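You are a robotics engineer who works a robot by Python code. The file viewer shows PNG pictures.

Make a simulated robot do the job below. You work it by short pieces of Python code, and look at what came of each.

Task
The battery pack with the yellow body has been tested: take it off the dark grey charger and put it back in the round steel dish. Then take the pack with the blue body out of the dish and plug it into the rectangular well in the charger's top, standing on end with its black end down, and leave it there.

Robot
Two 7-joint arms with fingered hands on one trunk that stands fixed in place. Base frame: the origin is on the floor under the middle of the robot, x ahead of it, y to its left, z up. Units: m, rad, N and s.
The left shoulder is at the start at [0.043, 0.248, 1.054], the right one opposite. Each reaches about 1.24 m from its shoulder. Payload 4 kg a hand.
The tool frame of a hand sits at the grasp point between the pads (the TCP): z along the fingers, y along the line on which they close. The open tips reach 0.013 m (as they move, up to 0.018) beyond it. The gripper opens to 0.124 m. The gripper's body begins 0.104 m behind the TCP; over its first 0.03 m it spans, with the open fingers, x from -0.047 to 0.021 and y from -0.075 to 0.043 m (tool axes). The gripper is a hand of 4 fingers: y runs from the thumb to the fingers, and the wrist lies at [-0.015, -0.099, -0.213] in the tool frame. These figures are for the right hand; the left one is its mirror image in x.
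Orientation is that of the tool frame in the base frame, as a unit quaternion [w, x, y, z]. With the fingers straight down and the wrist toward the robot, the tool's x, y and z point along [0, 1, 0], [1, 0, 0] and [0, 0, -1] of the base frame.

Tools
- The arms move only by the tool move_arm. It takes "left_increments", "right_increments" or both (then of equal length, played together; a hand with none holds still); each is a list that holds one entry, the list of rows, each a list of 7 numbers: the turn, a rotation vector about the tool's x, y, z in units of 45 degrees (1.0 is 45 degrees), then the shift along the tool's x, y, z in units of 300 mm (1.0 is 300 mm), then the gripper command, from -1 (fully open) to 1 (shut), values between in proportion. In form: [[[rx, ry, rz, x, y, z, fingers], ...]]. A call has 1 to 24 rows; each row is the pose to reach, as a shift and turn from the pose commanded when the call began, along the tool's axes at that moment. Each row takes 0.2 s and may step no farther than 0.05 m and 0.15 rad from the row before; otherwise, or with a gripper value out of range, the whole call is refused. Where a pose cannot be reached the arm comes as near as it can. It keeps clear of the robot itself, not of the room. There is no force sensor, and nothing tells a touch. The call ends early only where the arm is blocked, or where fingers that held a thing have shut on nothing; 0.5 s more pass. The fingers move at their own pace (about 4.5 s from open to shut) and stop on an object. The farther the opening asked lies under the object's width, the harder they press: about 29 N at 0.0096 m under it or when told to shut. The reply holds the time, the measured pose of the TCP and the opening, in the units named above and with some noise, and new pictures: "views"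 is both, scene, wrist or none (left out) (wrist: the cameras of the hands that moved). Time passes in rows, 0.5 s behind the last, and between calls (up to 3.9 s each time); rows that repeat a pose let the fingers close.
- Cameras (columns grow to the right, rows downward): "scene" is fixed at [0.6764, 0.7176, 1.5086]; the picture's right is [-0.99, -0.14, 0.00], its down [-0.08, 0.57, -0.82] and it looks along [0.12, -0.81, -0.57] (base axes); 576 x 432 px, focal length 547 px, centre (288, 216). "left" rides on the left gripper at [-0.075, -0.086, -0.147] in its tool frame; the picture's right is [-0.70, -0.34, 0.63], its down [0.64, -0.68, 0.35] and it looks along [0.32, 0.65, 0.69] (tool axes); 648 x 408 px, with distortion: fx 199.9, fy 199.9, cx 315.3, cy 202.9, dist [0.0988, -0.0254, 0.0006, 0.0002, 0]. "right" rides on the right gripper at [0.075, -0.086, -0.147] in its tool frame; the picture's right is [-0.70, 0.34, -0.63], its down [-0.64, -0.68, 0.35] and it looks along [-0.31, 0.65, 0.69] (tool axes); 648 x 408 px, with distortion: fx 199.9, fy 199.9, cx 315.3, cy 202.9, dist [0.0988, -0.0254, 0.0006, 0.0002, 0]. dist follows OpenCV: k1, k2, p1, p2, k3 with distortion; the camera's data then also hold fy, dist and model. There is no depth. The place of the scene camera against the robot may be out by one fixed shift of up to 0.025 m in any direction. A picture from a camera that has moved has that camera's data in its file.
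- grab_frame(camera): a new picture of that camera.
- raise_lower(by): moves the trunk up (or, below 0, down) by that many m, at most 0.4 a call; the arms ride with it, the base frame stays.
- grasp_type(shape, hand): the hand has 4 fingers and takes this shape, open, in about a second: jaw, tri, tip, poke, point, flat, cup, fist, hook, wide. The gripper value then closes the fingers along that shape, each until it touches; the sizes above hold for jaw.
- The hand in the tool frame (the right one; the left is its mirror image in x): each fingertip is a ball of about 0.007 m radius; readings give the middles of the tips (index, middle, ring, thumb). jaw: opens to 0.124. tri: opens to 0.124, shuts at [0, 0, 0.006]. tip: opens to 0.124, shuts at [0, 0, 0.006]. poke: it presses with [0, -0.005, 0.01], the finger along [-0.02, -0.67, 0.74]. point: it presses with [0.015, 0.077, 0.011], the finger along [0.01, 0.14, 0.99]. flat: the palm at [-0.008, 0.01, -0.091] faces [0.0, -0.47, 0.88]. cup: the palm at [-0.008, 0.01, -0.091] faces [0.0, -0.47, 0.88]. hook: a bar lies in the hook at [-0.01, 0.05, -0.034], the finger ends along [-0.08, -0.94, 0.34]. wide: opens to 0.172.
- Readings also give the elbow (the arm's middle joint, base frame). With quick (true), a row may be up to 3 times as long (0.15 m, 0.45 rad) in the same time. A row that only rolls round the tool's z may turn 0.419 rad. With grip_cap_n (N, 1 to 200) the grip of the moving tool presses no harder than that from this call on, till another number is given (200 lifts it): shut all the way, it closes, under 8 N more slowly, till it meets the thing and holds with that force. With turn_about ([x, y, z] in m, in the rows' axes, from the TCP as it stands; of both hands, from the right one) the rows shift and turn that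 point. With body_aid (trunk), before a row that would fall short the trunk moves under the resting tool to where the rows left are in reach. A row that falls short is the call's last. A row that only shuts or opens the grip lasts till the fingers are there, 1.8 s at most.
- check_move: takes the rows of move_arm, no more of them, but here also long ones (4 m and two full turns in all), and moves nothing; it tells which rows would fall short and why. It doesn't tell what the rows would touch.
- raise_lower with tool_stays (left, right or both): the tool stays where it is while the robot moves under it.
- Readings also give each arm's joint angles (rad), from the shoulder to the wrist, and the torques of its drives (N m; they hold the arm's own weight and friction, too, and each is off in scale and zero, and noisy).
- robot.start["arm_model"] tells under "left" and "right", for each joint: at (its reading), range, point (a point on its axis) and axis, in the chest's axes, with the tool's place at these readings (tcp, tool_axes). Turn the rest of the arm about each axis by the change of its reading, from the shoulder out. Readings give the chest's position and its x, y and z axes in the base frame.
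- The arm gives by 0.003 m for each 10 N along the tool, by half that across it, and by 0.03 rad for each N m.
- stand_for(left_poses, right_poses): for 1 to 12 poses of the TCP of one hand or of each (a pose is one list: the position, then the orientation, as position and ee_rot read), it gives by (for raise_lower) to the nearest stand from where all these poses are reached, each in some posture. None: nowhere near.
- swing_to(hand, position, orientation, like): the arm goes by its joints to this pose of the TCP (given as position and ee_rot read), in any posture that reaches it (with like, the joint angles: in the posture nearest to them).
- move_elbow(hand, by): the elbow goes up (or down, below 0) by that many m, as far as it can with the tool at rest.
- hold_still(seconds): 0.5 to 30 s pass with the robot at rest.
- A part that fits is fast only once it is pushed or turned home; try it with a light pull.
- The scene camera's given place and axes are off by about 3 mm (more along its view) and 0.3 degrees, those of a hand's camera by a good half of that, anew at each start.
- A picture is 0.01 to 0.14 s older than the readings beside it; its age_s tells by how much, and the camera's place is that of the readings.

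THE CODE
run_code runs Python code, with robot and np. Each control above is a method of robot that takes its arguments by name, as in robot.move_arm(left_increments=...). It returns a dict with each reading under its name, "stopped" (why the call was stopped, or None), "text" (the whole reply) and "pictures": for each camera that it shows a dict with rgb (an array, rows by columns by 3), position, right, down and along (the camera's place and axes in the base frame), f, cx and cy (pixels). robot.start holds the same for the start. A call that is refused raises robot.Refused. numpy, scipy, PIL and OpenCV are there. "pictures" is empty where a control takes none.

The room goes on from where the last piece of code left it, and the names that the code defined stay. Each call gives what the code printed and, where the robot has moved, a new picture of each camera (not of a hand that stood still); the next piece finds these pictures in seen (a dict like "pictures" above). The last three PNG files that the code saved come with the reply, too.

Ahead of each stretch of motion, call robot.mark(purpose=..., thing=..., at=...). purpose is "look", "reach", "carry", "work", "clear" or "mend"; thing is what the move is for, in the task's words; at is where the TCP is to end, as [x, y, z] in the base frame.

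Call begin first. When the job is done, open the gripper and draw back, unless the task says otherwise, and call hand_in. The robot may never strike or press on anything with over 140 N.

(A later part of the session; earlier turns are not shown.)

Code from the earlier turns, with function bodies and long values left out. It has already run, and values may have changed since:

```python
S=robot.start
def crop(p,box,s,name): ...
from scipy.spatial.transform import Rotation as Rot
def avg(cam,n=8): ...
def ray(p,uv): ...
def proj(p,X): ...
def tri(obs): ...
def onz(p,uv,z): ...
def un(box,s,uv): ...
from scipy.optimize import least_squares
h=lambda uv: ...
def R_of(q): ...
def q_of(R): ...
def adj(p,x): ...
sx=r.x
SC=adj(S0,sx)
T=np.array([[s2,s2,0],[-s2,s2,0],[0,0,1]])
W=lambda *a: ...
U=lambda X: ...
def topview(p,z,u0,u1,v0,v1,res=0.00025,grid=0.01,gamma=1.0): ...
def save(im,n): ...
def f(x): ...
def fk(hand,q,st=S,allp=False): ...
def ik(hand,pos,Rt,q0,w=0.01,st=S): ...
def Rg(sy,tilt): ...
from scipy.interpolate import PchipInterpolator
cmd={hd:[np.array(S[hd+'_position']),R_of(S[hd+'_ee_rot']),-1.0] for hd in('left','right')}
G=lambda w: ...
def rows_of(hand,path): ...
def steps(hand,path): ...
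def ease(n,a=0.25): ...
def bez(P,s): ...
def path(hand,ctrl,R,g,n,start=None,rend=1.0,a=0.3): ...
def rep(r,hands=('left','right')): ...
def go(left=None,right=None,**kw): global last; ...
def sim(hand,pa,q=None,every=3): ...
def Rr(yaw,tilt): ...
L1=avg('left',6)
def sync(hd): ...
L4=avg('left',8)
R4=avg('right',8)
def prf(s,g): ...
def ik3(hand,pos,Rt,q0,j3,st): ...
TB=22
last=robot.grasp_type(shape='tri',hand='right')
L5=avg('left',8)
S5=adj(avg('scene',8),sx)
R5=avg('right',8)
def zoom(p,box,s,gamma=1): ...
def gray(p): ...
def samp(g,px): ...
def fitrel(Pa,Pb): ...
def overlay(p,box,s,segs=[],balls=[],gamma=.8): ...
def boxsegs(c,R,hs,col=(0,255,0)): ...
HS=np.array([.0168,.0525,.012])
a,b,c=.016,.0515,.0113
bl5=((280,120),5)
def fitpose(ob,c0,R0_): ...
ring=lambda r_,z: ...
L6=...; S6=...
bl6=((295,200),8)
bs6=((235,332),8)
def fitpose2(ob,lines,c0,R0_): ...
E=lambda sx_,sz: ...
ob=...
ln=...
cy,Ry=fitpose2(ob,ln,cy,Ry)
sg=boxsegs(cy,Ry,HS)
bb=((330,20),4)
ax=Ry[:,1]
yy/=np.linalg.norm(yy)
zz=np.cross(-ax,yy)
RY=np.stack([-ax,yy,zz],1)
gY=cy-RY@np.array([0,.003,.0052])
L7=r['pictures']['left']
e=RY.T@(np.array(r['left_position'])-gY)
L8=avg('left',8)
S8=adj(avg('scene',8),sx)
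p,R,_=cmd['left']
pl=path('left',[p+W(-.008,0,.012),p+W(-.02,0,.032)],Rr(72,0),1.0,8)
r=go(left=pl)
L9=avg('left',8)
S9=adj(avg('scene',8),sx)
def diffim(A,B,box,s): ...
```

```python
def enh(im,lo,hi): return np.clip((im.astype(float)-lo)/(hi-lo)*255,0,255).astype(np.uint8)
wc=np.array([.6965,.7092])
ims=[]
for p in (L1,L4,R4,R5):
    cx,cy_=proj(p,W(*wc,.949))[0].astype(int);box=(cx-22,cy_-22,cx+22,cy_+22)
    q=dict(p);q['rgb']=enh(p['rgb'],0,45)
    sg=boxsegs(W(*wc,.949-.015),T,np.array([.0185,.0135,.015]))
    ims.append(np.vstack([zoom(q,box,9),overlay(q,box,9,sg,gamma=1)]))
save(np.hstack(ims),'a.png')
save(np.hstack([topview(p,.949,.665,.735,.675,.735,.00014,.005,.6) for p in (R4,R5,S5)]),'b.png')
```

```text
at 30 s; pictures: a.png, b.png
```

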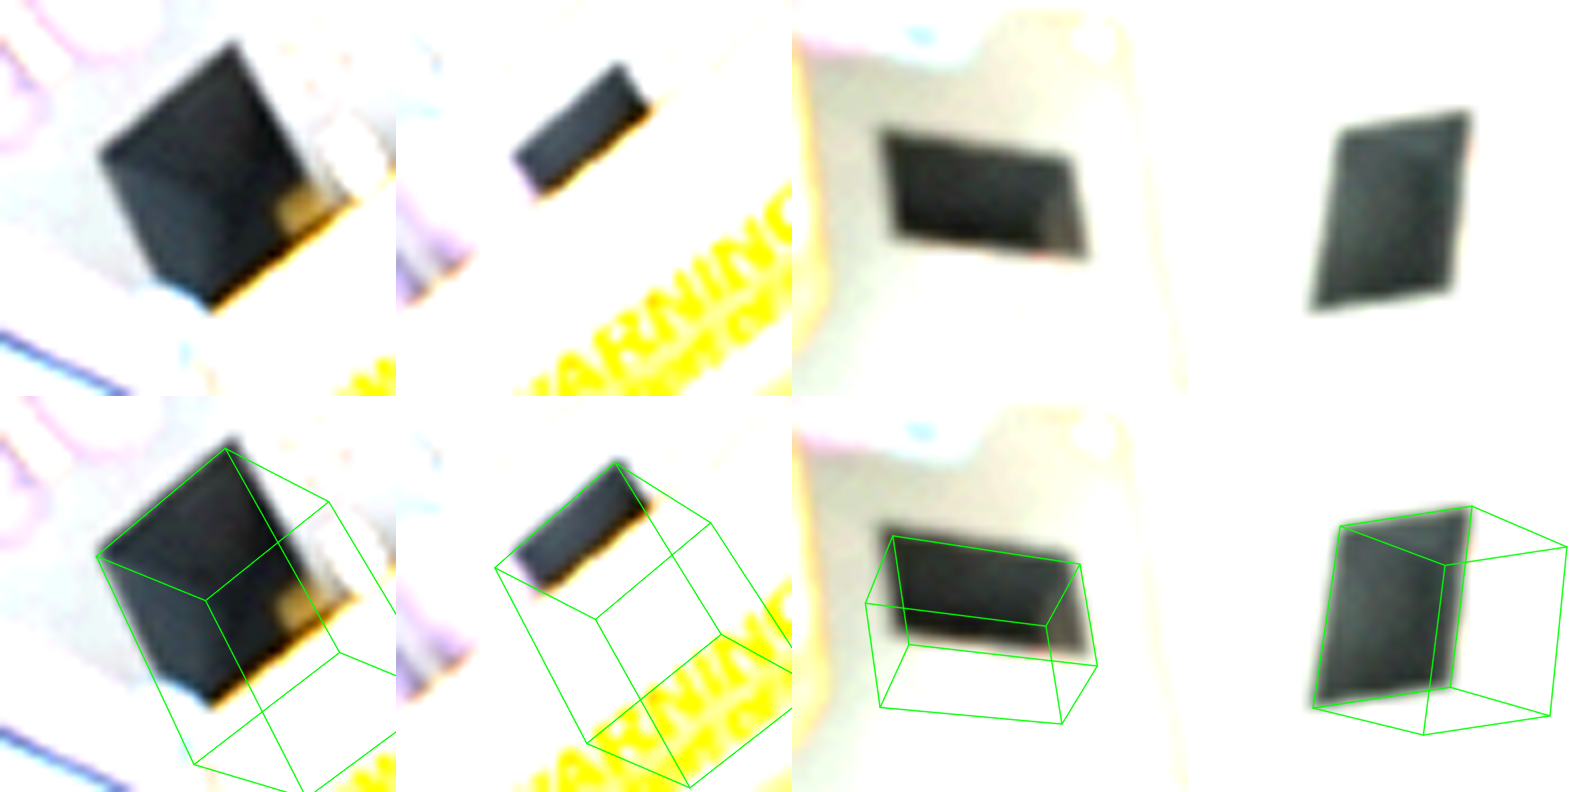

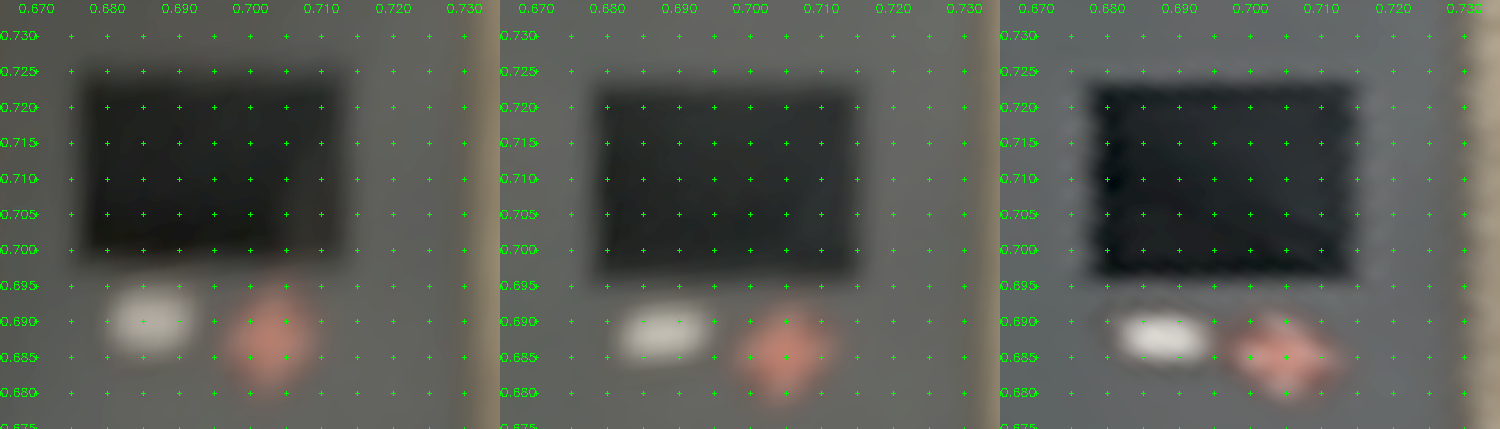

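```python
sync('right')
Rc=cmd['right'][1]
r_=least_squares(lambda x:Rot.from_matrix(Rr(*x).T@Rc).as_rotvec(),[-30,45]);y0,t0=r_.x;print(r_.x,r_.fun)
gB=W(.4425,.7231,.929);pre=gB-Rg(-1,TB)[:,2]*0.045
tiltf=PchipInterpolator([0,.15,.5,1],[t0,52,49,TB]);yawf=PchipInterpolator([0,.5,1],[y0,-113,-180])
ctrlR=[cmd['right'][0],W(.55,.52,1.05),W(.46,.60,1.05),pre]
prB=[prf(s,G(.056)) for s in ease(24,.17)]
pl=path('left',[W(.235,.755,.96)],Rr(25,0),1.0,14);pl+=[pl[-1]]*10
print(steps('right',prB),steps('left',pl))
ck=robot.check_move(left_increments=[rows_of('left',pl)],right_increments=[rows_of('right',prB)]);print(ck['text'])
if ck['text'].startswith('every'):
    robot.mark(purpose='reach',thing='pack with the blue body',at=gB.tolist())
    r=go(left=pl,right=prB)
    L10=avg('left',8);S10=adj(avg('scene',8),sx);R10=avg('right',8)
    save(np.hstack([zoom(L9,(270,170,420,310),5),zoom(L10,(270,170,420,310),5)]),'a.png')
    sg=boxsegs(W(.4395,.729,.924),T,HS)
    save(overlay(R10,(170,140,400,340),5,sg),'b.png')
```

```text
[-33.7526  47.4536] [-0.0029  0.0019  0.    ]
(np.float64(0.018338019393805263), 0.14514454949128894) (np.float64(0.006981005943647985), 0.08370456616707506)
every row is in reach
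left fingertips at the last pose, as now bent (base frame): [[0.724, 0.349, 0.955], [0.729, 0.366, 0.955], [0.701, 0.392, 1.04], [0.682, 0.372, 0.951]]
right fingertips at the last pose, as now bent (base frame): [[0.782, 0.207, 0.965], [0.794, 0.218, 0.972], [0.815, 0.177, 1.044], [0.837, 0.164, 0.967]]
t 36.4 stopped None chest [-0.0161, 0.005, 1.1972]
left uvz [0.2349 0.7539 0.9592] err [-0.0001 -0.0011 -0.0008] rot err [0.0023 0.0016 0.0092] gap 0.0361 elbow [-0.34   0.673  1.142]
  tips [[-0.0096, 0.0291, 0.006], [0.0083, 0.0282, 0.004], [0.0245, -0.006, -0.0797], [-0.0012, -0.0166, 0.0091]] 
  q [1.3, 1.19, -1.241, 1.984, 1.189, -1.073, 0.494] tau [34.65, 8.12, 20.46, 3.5, -0.73, 0.78, -0.01]
right uvz [0.4433 0.7045 0.9723] err [ 0.0008 -0.0018  0.0016] rot err [0.0029 0.0024 0.0037] gap 0.0548 elbow [0.552 0.175 1.035]
  tips [[0.0085, 0.0349, 0.0046], [-0.0093, 0.0344, 0.0051], [-0.0227, -0.0098, -0.0667], [0.0004, -0.0347, 0.0058]] 
  q [1.25, 0.096, -0.96, 1.192, -1.538, 1.489, 1.613] tau [70.57, -6.51, 8.56, 15.16, 0.81, -0.31, 0.02]
at 36 s; pictures: scene, right, left, a.png, b.png
```

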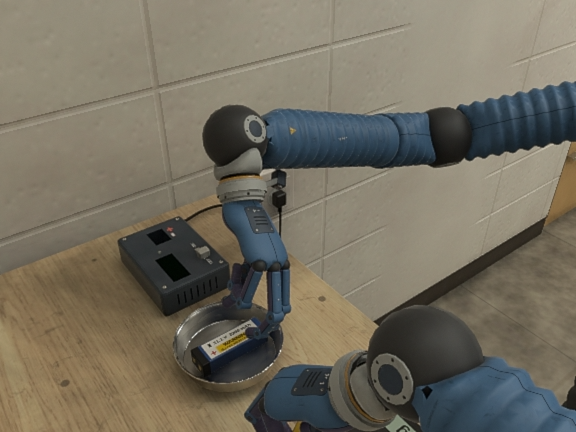

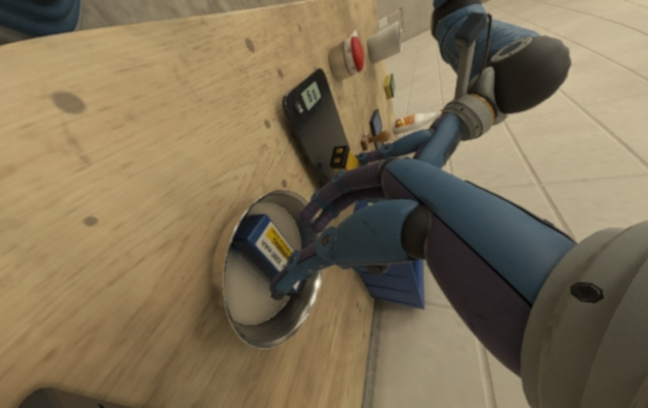

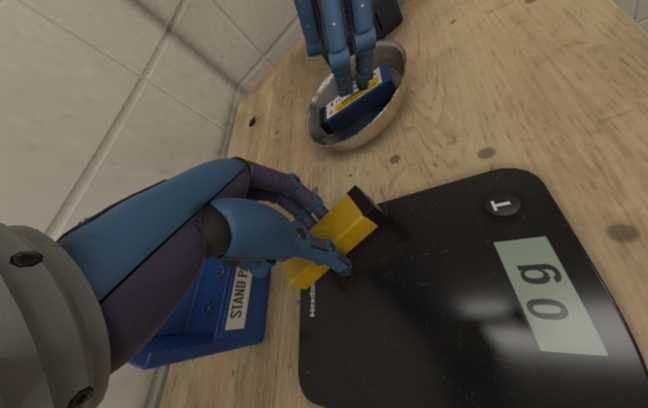

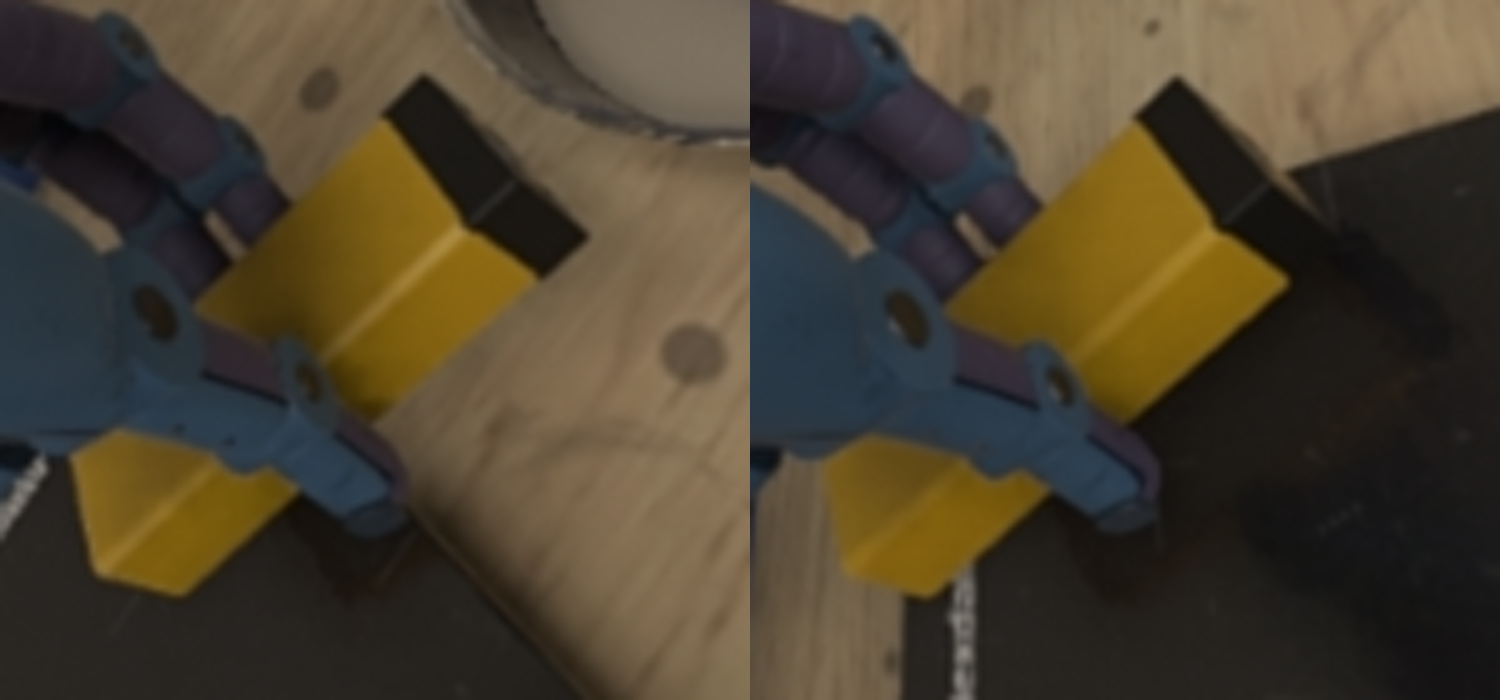

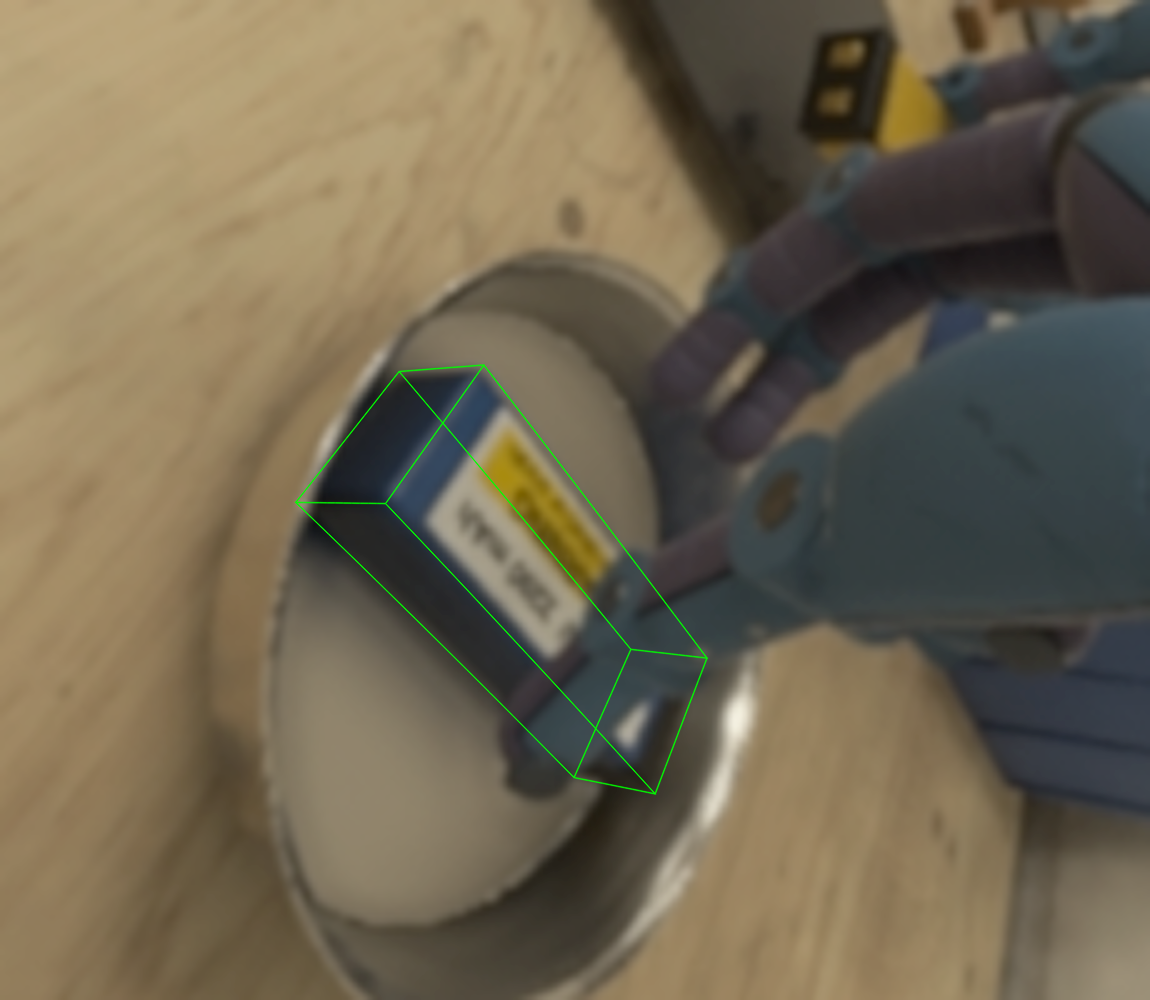

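```python
br=((170,140),5)
for k,r10,l6,l5 in [('near-right',(424,520),(652,527),(339,168)),('near-left',(503,404),(493,681),(376,215)),('far-right',(630,749),(283,372),(166,329))]:
    X,e=tri([(R10,un(*br,r10)),(L6,un(*bb,l6)),(L5,un(*bl5,l5))]);print(k,U(X),e,U(onz(R10,un(*br,r10),.936)))
tp=np.array(last['right_position'])+np.array(last['right_fingertips'])@R_of(last['right_ee_rot']).T
bl=[(t,.0065) for t in tp];sg=boxsegs(W(.4395,.729,.924),T,HS)
save(np.hstack([overlay(L10,(300,30,410,160),7,sg,bl),overlay(S10,(170,270,300,400),7,sg,bl)]),'a.png')
print('button',U(onz(R10,(335,66),.897)),'cup',U(onz(R10,(370,50),.897)))
for base,top in [((335,66),(360,55)),((370,50),(398,38))]:
    B=onz(R10,base,.897);o,d=ray(R10,top);t=np.linalg.norm((B-o)[:2])/np.linalg.norm(d[:2]);print(U(o+d*t))
crop(R10,(270,0,500,150),5,'b.png')
```

```text
near-right [0.4535 0.6847 0.9368] [0.0001, 0.0003, 0.0002] [0.4533 0.6853 0.936 ]
near-left [0.4253 0.6849 0.9372] [0.0003, 0.0005, 0.0004] [0.4248 0.6856 0.936 ]
far-right [0.4541 0.7648 0.9375] [0.0003, 0.0012, 0.0011] [0.4537 0.7667 0.936 ]
button [-0.006   0.6314  0.897 ] cup [-0.4081  0.6748  0.897 ]
[-0.0057  0.6341  0.9546]
[-0.4075  0.6807  0.9893]
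at 36 s; pictures: a.png, b.png
```

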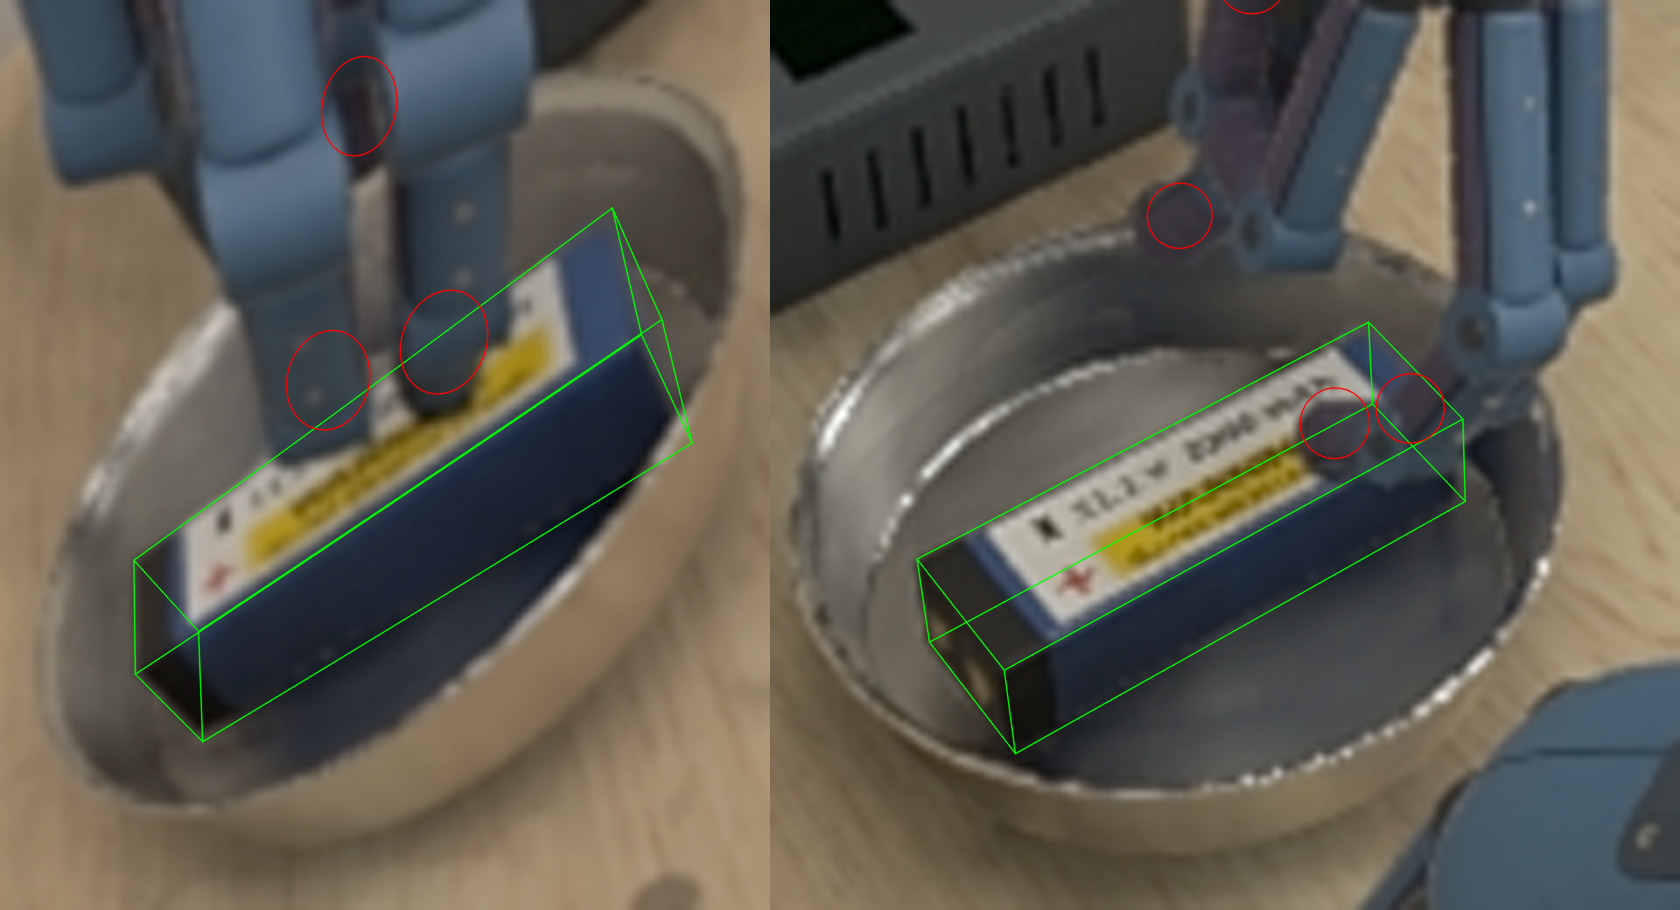

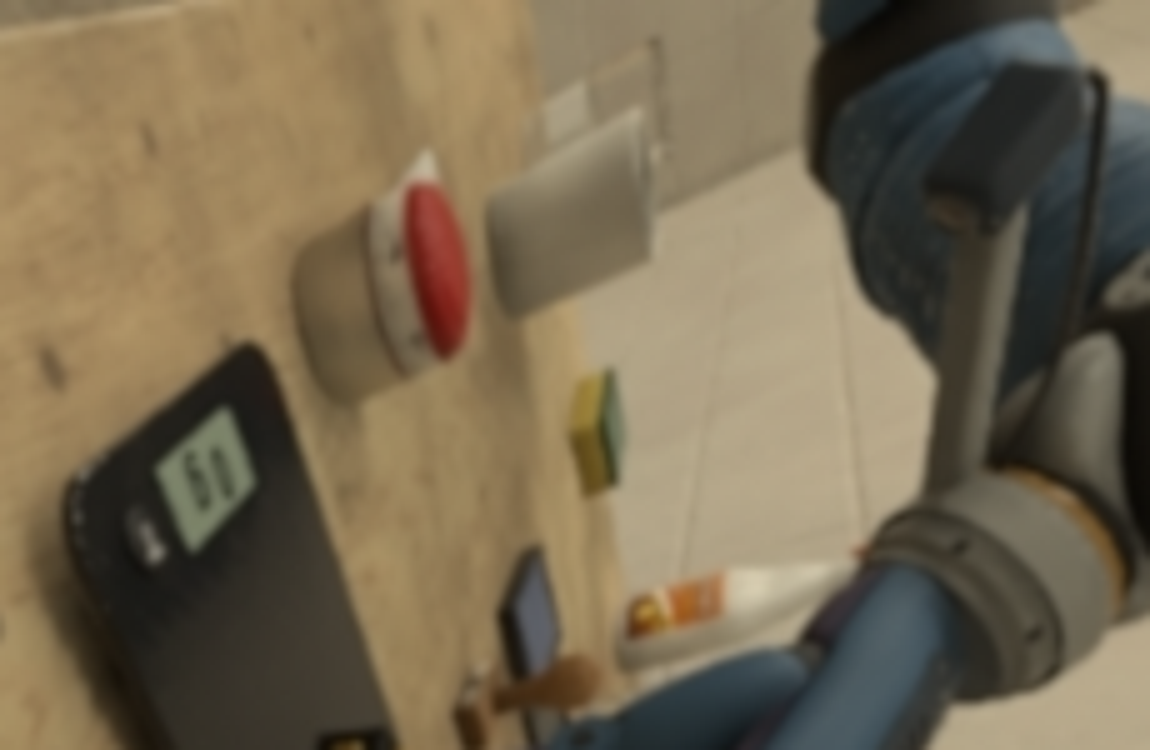

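```python
sync('right')
RB=Rg(-1,TB);gB=W(.4430,.7231,.9295)
pr_=path('right',[gB],RB,G(.056),7)
r=go(right=pr_,views='wrist');R11=r['pictures']['right']
e=U(np.array(r['right_position'])-gB);print(e)
if np.abs(e).max()<0.002:
    p,R,_=cmd['right'];r=go(right=[(p,R,1.0)]*4,grip_cap_n=200)
L12=avg('left',6);S12=adj(avg('scene',6),sx);R12=avg('right',8)
save(np.hstack([zoom(R11,(210,160,370,320),5,.8),zoom(R12,(210,160,370,320),5,.8)]),'a.png')
save(np.hstack([zoom(L12,(300,30,410,160),7,.7),zoom(S12,(170,270,300,400),7,.7)]),'b.png')
```

```text
t 37.9 stopped None chest [-0.016, 0.0053, 1.1975]
right uvz [0.443  0.7225 0.9311] err [ 0.     -0.0006  0.0016] rot err [-0.0058 -0.0012 -0.0042] gap 0.0548 elbow [0.534 0.185 1.026]
  tips [[0.0085, 0.0349, 0.0046], [-0.0093, 0.0344, 0.0051], [-0.0227, -0.0098, -0.0667], [0.0004, -0.0347, 0.0058]] 
  q [1.225, 0.058, -0.972, 1.112, -1.569, 1.464, 1.559] tau [71.78, -6.32, 8.0, 16.37, 0.73, -0.3, 0.12]
[ 0.     -0.0006  0.0016]
t 40.1 stopped None chest [-0.0163, 0.0051, 1.1976]
right uvz [0.4419 0.7243 0.9321] err [-0.0011  0.0012  0.0026] rot err [-0.0026  0.0013 -0.0018] gap 0.0357 elbow [0.534 0.185 1.026]
  tips [[0.008, 0.0281, 0.0052], [-0.0098, 0.0284, 0.0046], [-0.0236, -0.007, -0.0782], [-0.0005, -0.0192, 0.0085]] 
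  q [1.225, 0.058, -0.97, 1.112, -1.566, 1.466, 1.557] tau [68.76, -7.65, 7.42, 15.42, 0.52, -0.24, 0.05]
at 40 s; pictures: scene, right, left, a.png, b.png
```

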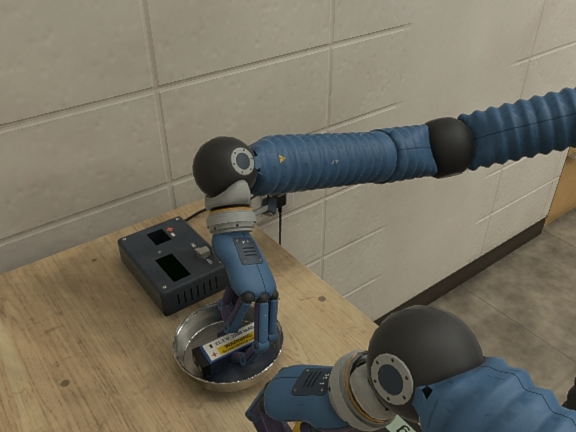

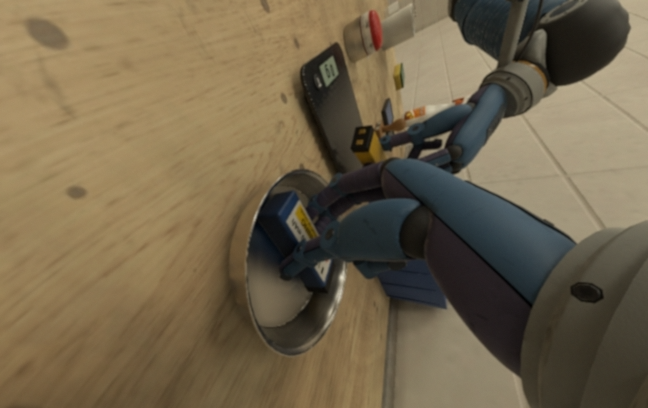

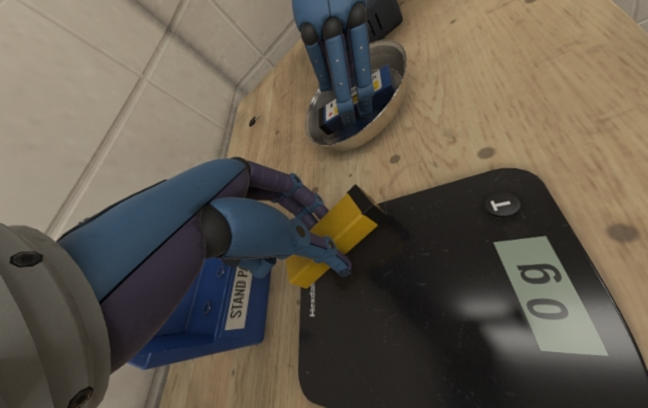

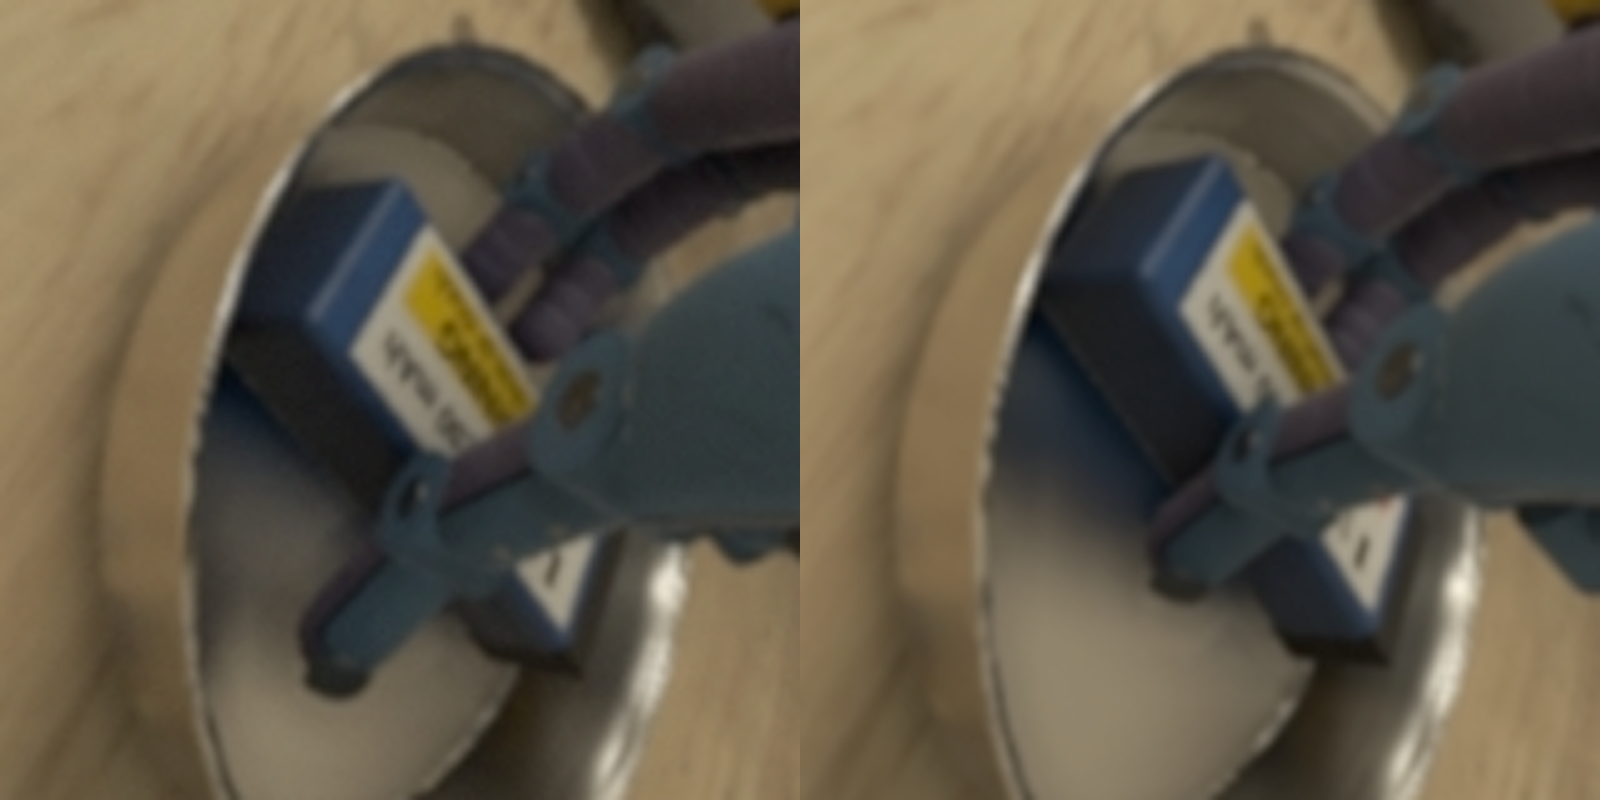

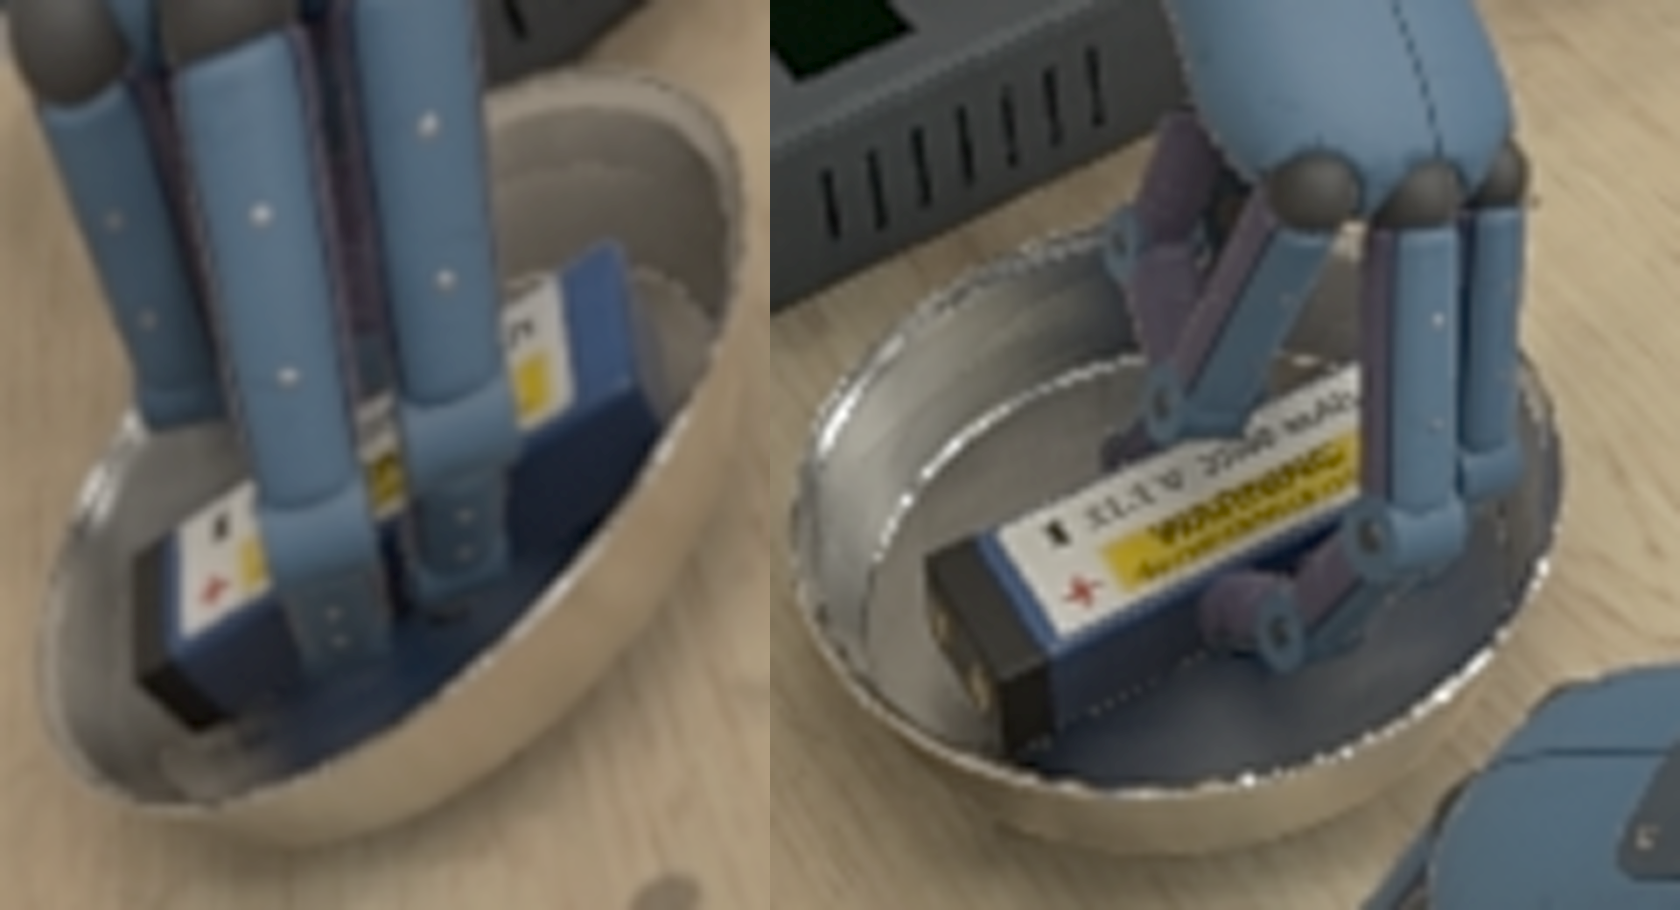

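```python
st12=last
robot.mark(purpose='carry',thing='pack with the blue body',at=W(.691,.702,1.03).tolist())
p,R,_=cmd['right']
r=go(right=path('right',[p+[0,0,.04]],None,1.0,7));st13=r
L13=avg('left',6);S13=adj(avg('scene',6),sx);R13=avg('right',8)
save(np.hstack([zoom(R12,(240,175,345,305),7,.8),zoom(R13,(240,175,345,305),7,.8)]),'a.png')
save(np.hstack([zoom(L13,(290,20,400,150),7,.7),zoom(S13,(170,260,300,390),7,.7)]),'b.png')
```

```text
t 42.0 stopped None chest [-0.0158, 0.0053, 1.1975]
right uvz [0.4414 0.7246 0.9708] err [-0.0016  0.0015  0.0013] rot err [-0.0066 -0.003  -0.0046] gap 0.0356 elbow [0.54  0.191 1.047]
  tips [[0.008, 0.0287, 0.0056], [-0.0102, 0.0277, 0.0068], [-0.0237, -0.0059, -0.0791], [-0.0011, -0.0175, 0.009]] 
  q [1.265, 0.058, -0.962, 1.121, -1.55, 1.489, 1.592] tau [73.67, -6.74, 9.08, 16.84, 0.87, -0.39, 0.09]
at 42 s; pictures: scene, right, a.png, b.png
```

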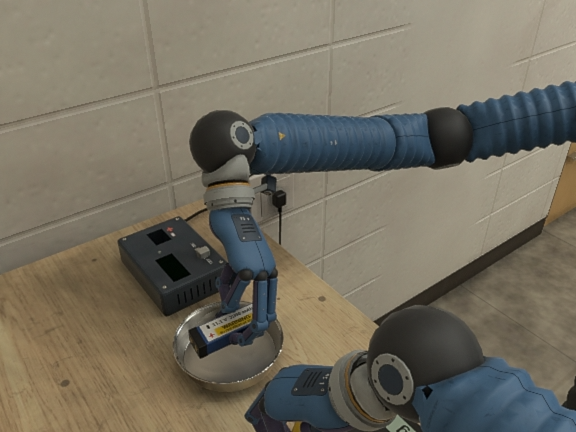

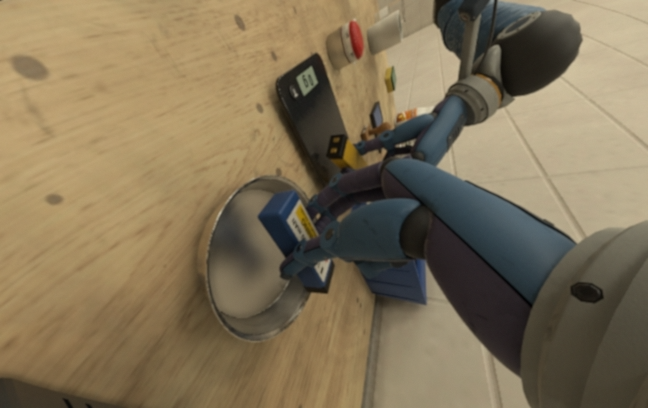

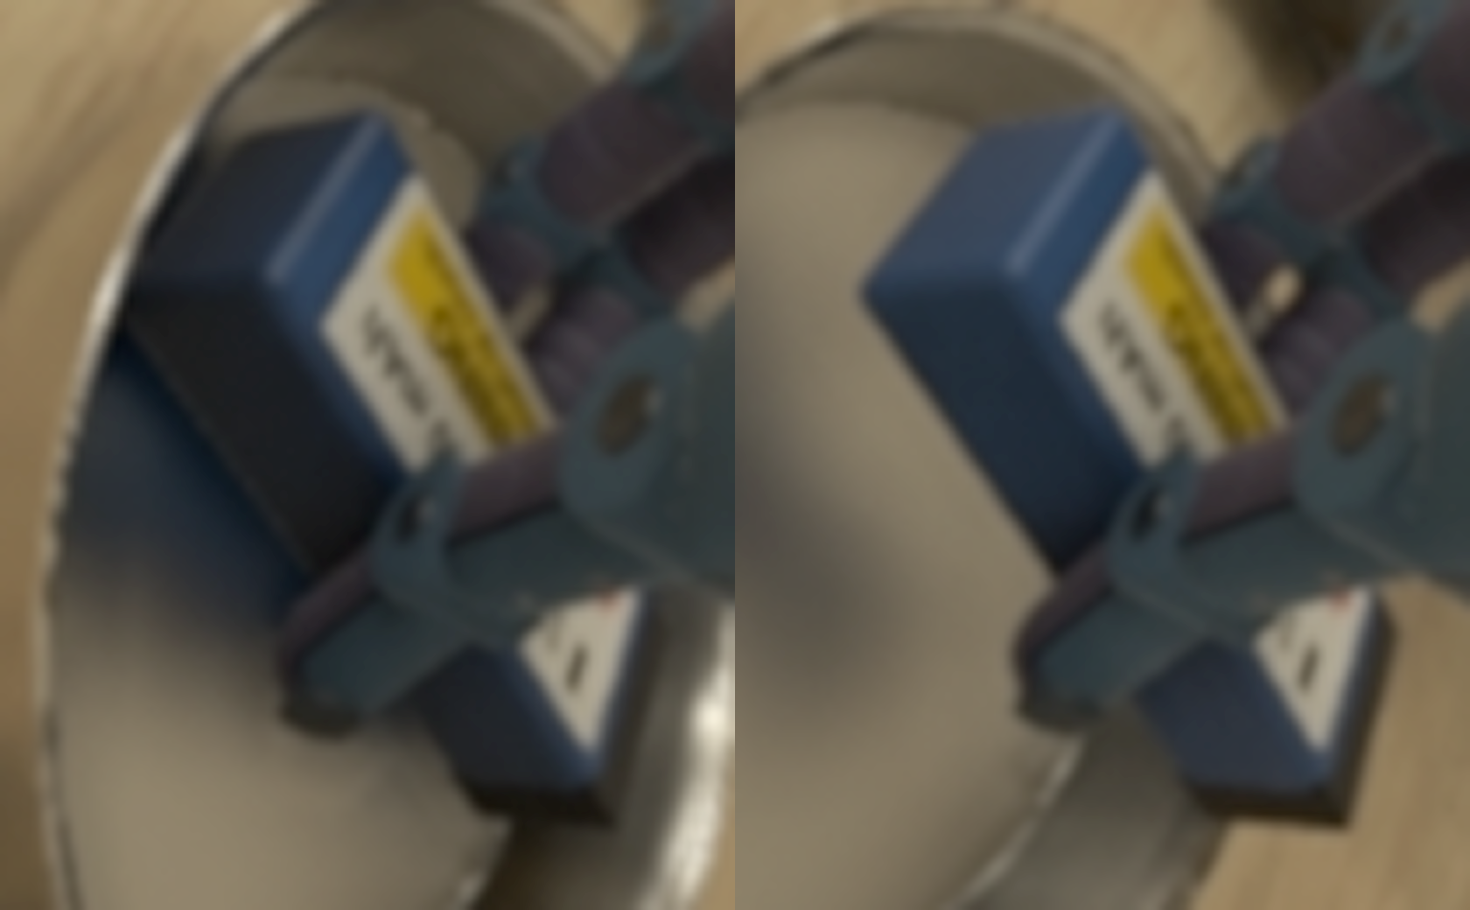

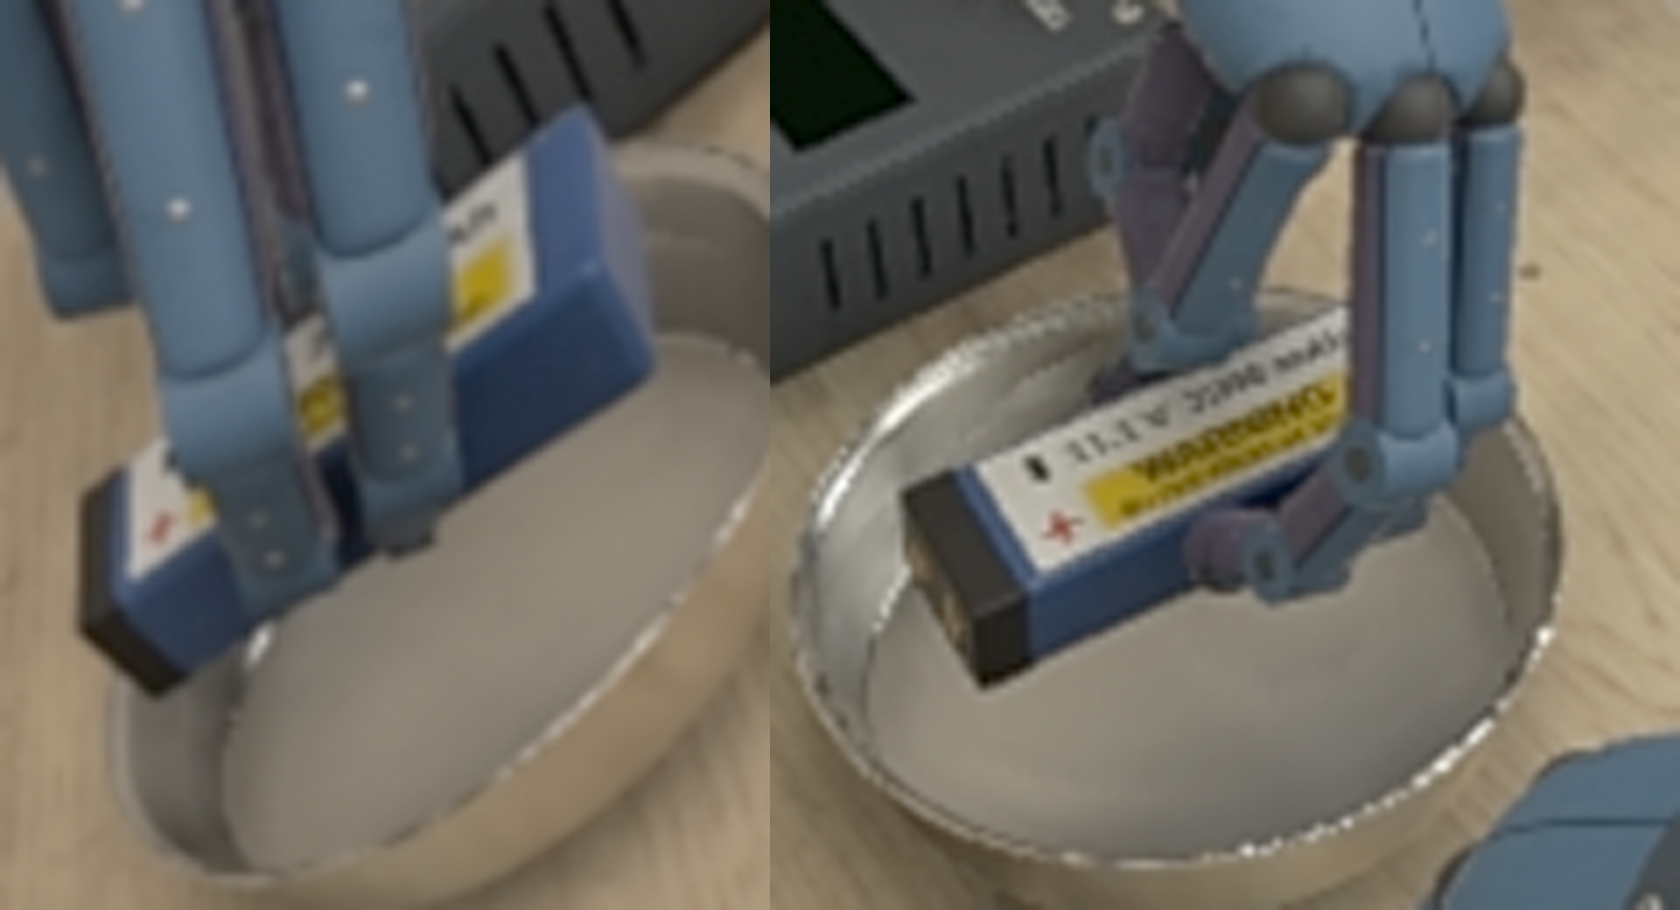

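```python
zr=((240,175),7);zl=((290,20),7);zs=((170,260),7)
LX,LN,LF=.0142,-.044,.0365;A_,B_,C_=.0168,.0525,.012
obR=[(R13,un(*zr,(1152-735,169)),(-LX,LN,C_)),(R13,un(*zr,(1057-735,320)),(LX,LN,C_)),(R13,un(*zr,(1323-735,756)),(LX,LF,C_)),(R13,un(*zr,(1350-735,830)),(A_,B_,C_)),(R13,un(*zr,(1208-735,818)),(A_,B_,-C_)),(R13,un(*zr,(860-735,290)),(a,-b,-c)),(R13,un(*zr,(980-735,130)),(-a,-b,-c)),(R13,un(*zr,(1118-735,102)),(-a,-b,c))]
obL=[(L13,un(*zl,(524,150)),(LX,LN,C_)),(L13,un(*zl,(534,296)),(-LX,LN,C_)),(L13,un(*zl,(133,580)),(-LX,LF,C_)),(L13,un(*zl,(132,462)),(LX,LF,C_)),(L13,un(*zl,(82,495)),(A_,B_,C_)),(L13,un(*zl,(80,622)),(-A_,B_,C_)),(L13,un(*zl,(157,699)),(-A_,B_,-C_)),(L13,un(*zl,(657,368)),(-a,-b,-c)),(L13,un(*zl,(585,103)),(a,-b,c))]
obS=[(S13,un(*zs,(974-770,463)),(LX,LF,C_)),(S13,un(*zs,(1040-770,572)),(-LX,LF,C_)),(S13,un(*zs,(900-770,490)),(A_,B_,C_)),(S13,un(*zs,(972-770,614)),(-A_,B_,C_)),(S13,un(*zs,(982-770,691)),(-A_,B_,-C_)),(S13,un(*zs,(908-770,565)),(A_,B_,-C_))]
pR=np.array(st13['right_position']);RR=R_of(st13['right_ee_rot'])
for o in (obR,obL+obS,obR+obL+obS):
    cb,Rb=fitpose(o,W(.44,.729,.964),T);print(U(cb),np.degrees(Rot.from_matrix(T.T@Rb).as_rotvec()),'in tool',RR.T@(cb-pR))
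cin=RR.T@(cb-pR);Rin=RR.T@Rb
print('tips in pack',[(Rin.T@(np.array(t)-cin)) for t in st13['right_fingertips']])
Rup=np.stack([W(-1,0,0),W(0,0,-1),W(0,-1,0)],1);print(np.linalg.det(Rup))
def tcp_for(zb,du=0,dv=0,Rp=None):
    Rp=Rup if Rp is None else Rp
    R=Rp@Rin.T;c_=W(wc[0]+du,wc[1]+dv,zb)-Rp[:,1]*.0525;return c_-R@cin,R
pw,Rw=tcp_for(.919);print(U(pw),T.T@Rw)
for nm,st in(('now',last),('low',S)):
    for z in(.97,.917):
        q=np.array([1.2,.3,-.6,1.5,-2.8,1.2,-.8]);o=[]
        for j3 in(-.6,-.9,-1.2,-1.5,-1.8,-2.1):
            q=ik3('right',*tcp_for(z),q,j3,st);o.append('%.2f/%.2f/z%.2f'%(q[4],q[5],fk('right',q,st,True)[2][3][2]))
        print(nm,z,o)
```

```text
res [-0.2 -0.9 -0.  -0.5 -0.7 -1.   0.5  0.5 -0.   0.1 -0.8  0.8  0.3  0.3
  1.1  0.6]
[0.4337 0.7286 0.9626] [-0.841  -4.5251 -4.5272] in tool [-0.0007  0.0077  0.0091]
res [ 0.9 -0.9  0.6 -1.2  0.4 -0.1  1.1 -0.7 -0.2 -0.2 -0.9  1.6  0.   0.8
 -0.4  1.6 -0.9 -0.3  0.8 -0.1  0.4 -0.3 -0.7 -0.5 -0.6  0.3 -0.6  0.6
 -0.3  0.1]
[0.4354 0.7307 0.9624] [-1.4102 -5.1105 -5.998 ] in tool [-0.0025  0.006   0.01  ]
res [ 0.5 -0.   0.7 -0.1 -0.4  0.2  0.8  2.   0.2  1.6  0.1  1.3  1.2  1.3
  1.8  1.6  2.  -0.6  1.9 -1.3  0.6 -0.1  1.3 -0.5 -0.2 -0.  -0.8  1.7
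 -0.1  1.1  0.7  2.   0.3  0.1  2.   0.1  1.8 -0.3  0.4 -0.3  0.9  0.3
  0.6  0.8  0.7  0.6]
[0.434  0.7298 0.9626] [-0.5508 -4.6433 -5.3939] in tool [-0.0018  0.0074  0.0095]
tips in pack [array([-0.0202, -0.0124,  0.0016]), array([-0.0203,  0.0049,  0.0073]), array([ 0.0214, -0.0116,  0.089 ]), array([ 0.0248,  0.0014, -0.0017])]
1.0
[0.688  0.7017 0.976 ] [[-0.0539  0.993   0.1056]
 [ 0.3795 -0.0774  0.9219]
 [ 0.9236  0.0897 -0.3727]]
now 0.97 ['-3.33/1.02/z0.87', '-3.23/1.05/z0.94', '-3.14/1.06/z1.02', '-3.05/1.06/z1.11', '-2.97/1.03/z1.19', '-2.89/0.99/z1.28']
now 0.917 ['-3.39/0.95/z0.84', '-3.30/1.00/z0.91', '-3.21/1.02/z0.99', '-3.13/1.03/z1.07', '-3.05/1.02/z1.16', '-2.97/0.99/z1.24']
low 0.97 ['-3.21/1.23/z0.79', '-3.07/1.23/z0.87', '-2.95/1.20/z0.96', '-2.85/1.15/z1.05', '-2.76/1.08/z1.14', '-2.68/0.99/z1.23']
low 0.917 ['-3.26/1.18/z0.76', '-3.13/1.19/z0.83', '-3.02/1.17/z0.92', '-2.93/1.14/z1.02', '-2.84/1.09/z1.11', '-2.76/1.01/z1.20']
at 42 s; pictures: none, as the robot has not moved
```

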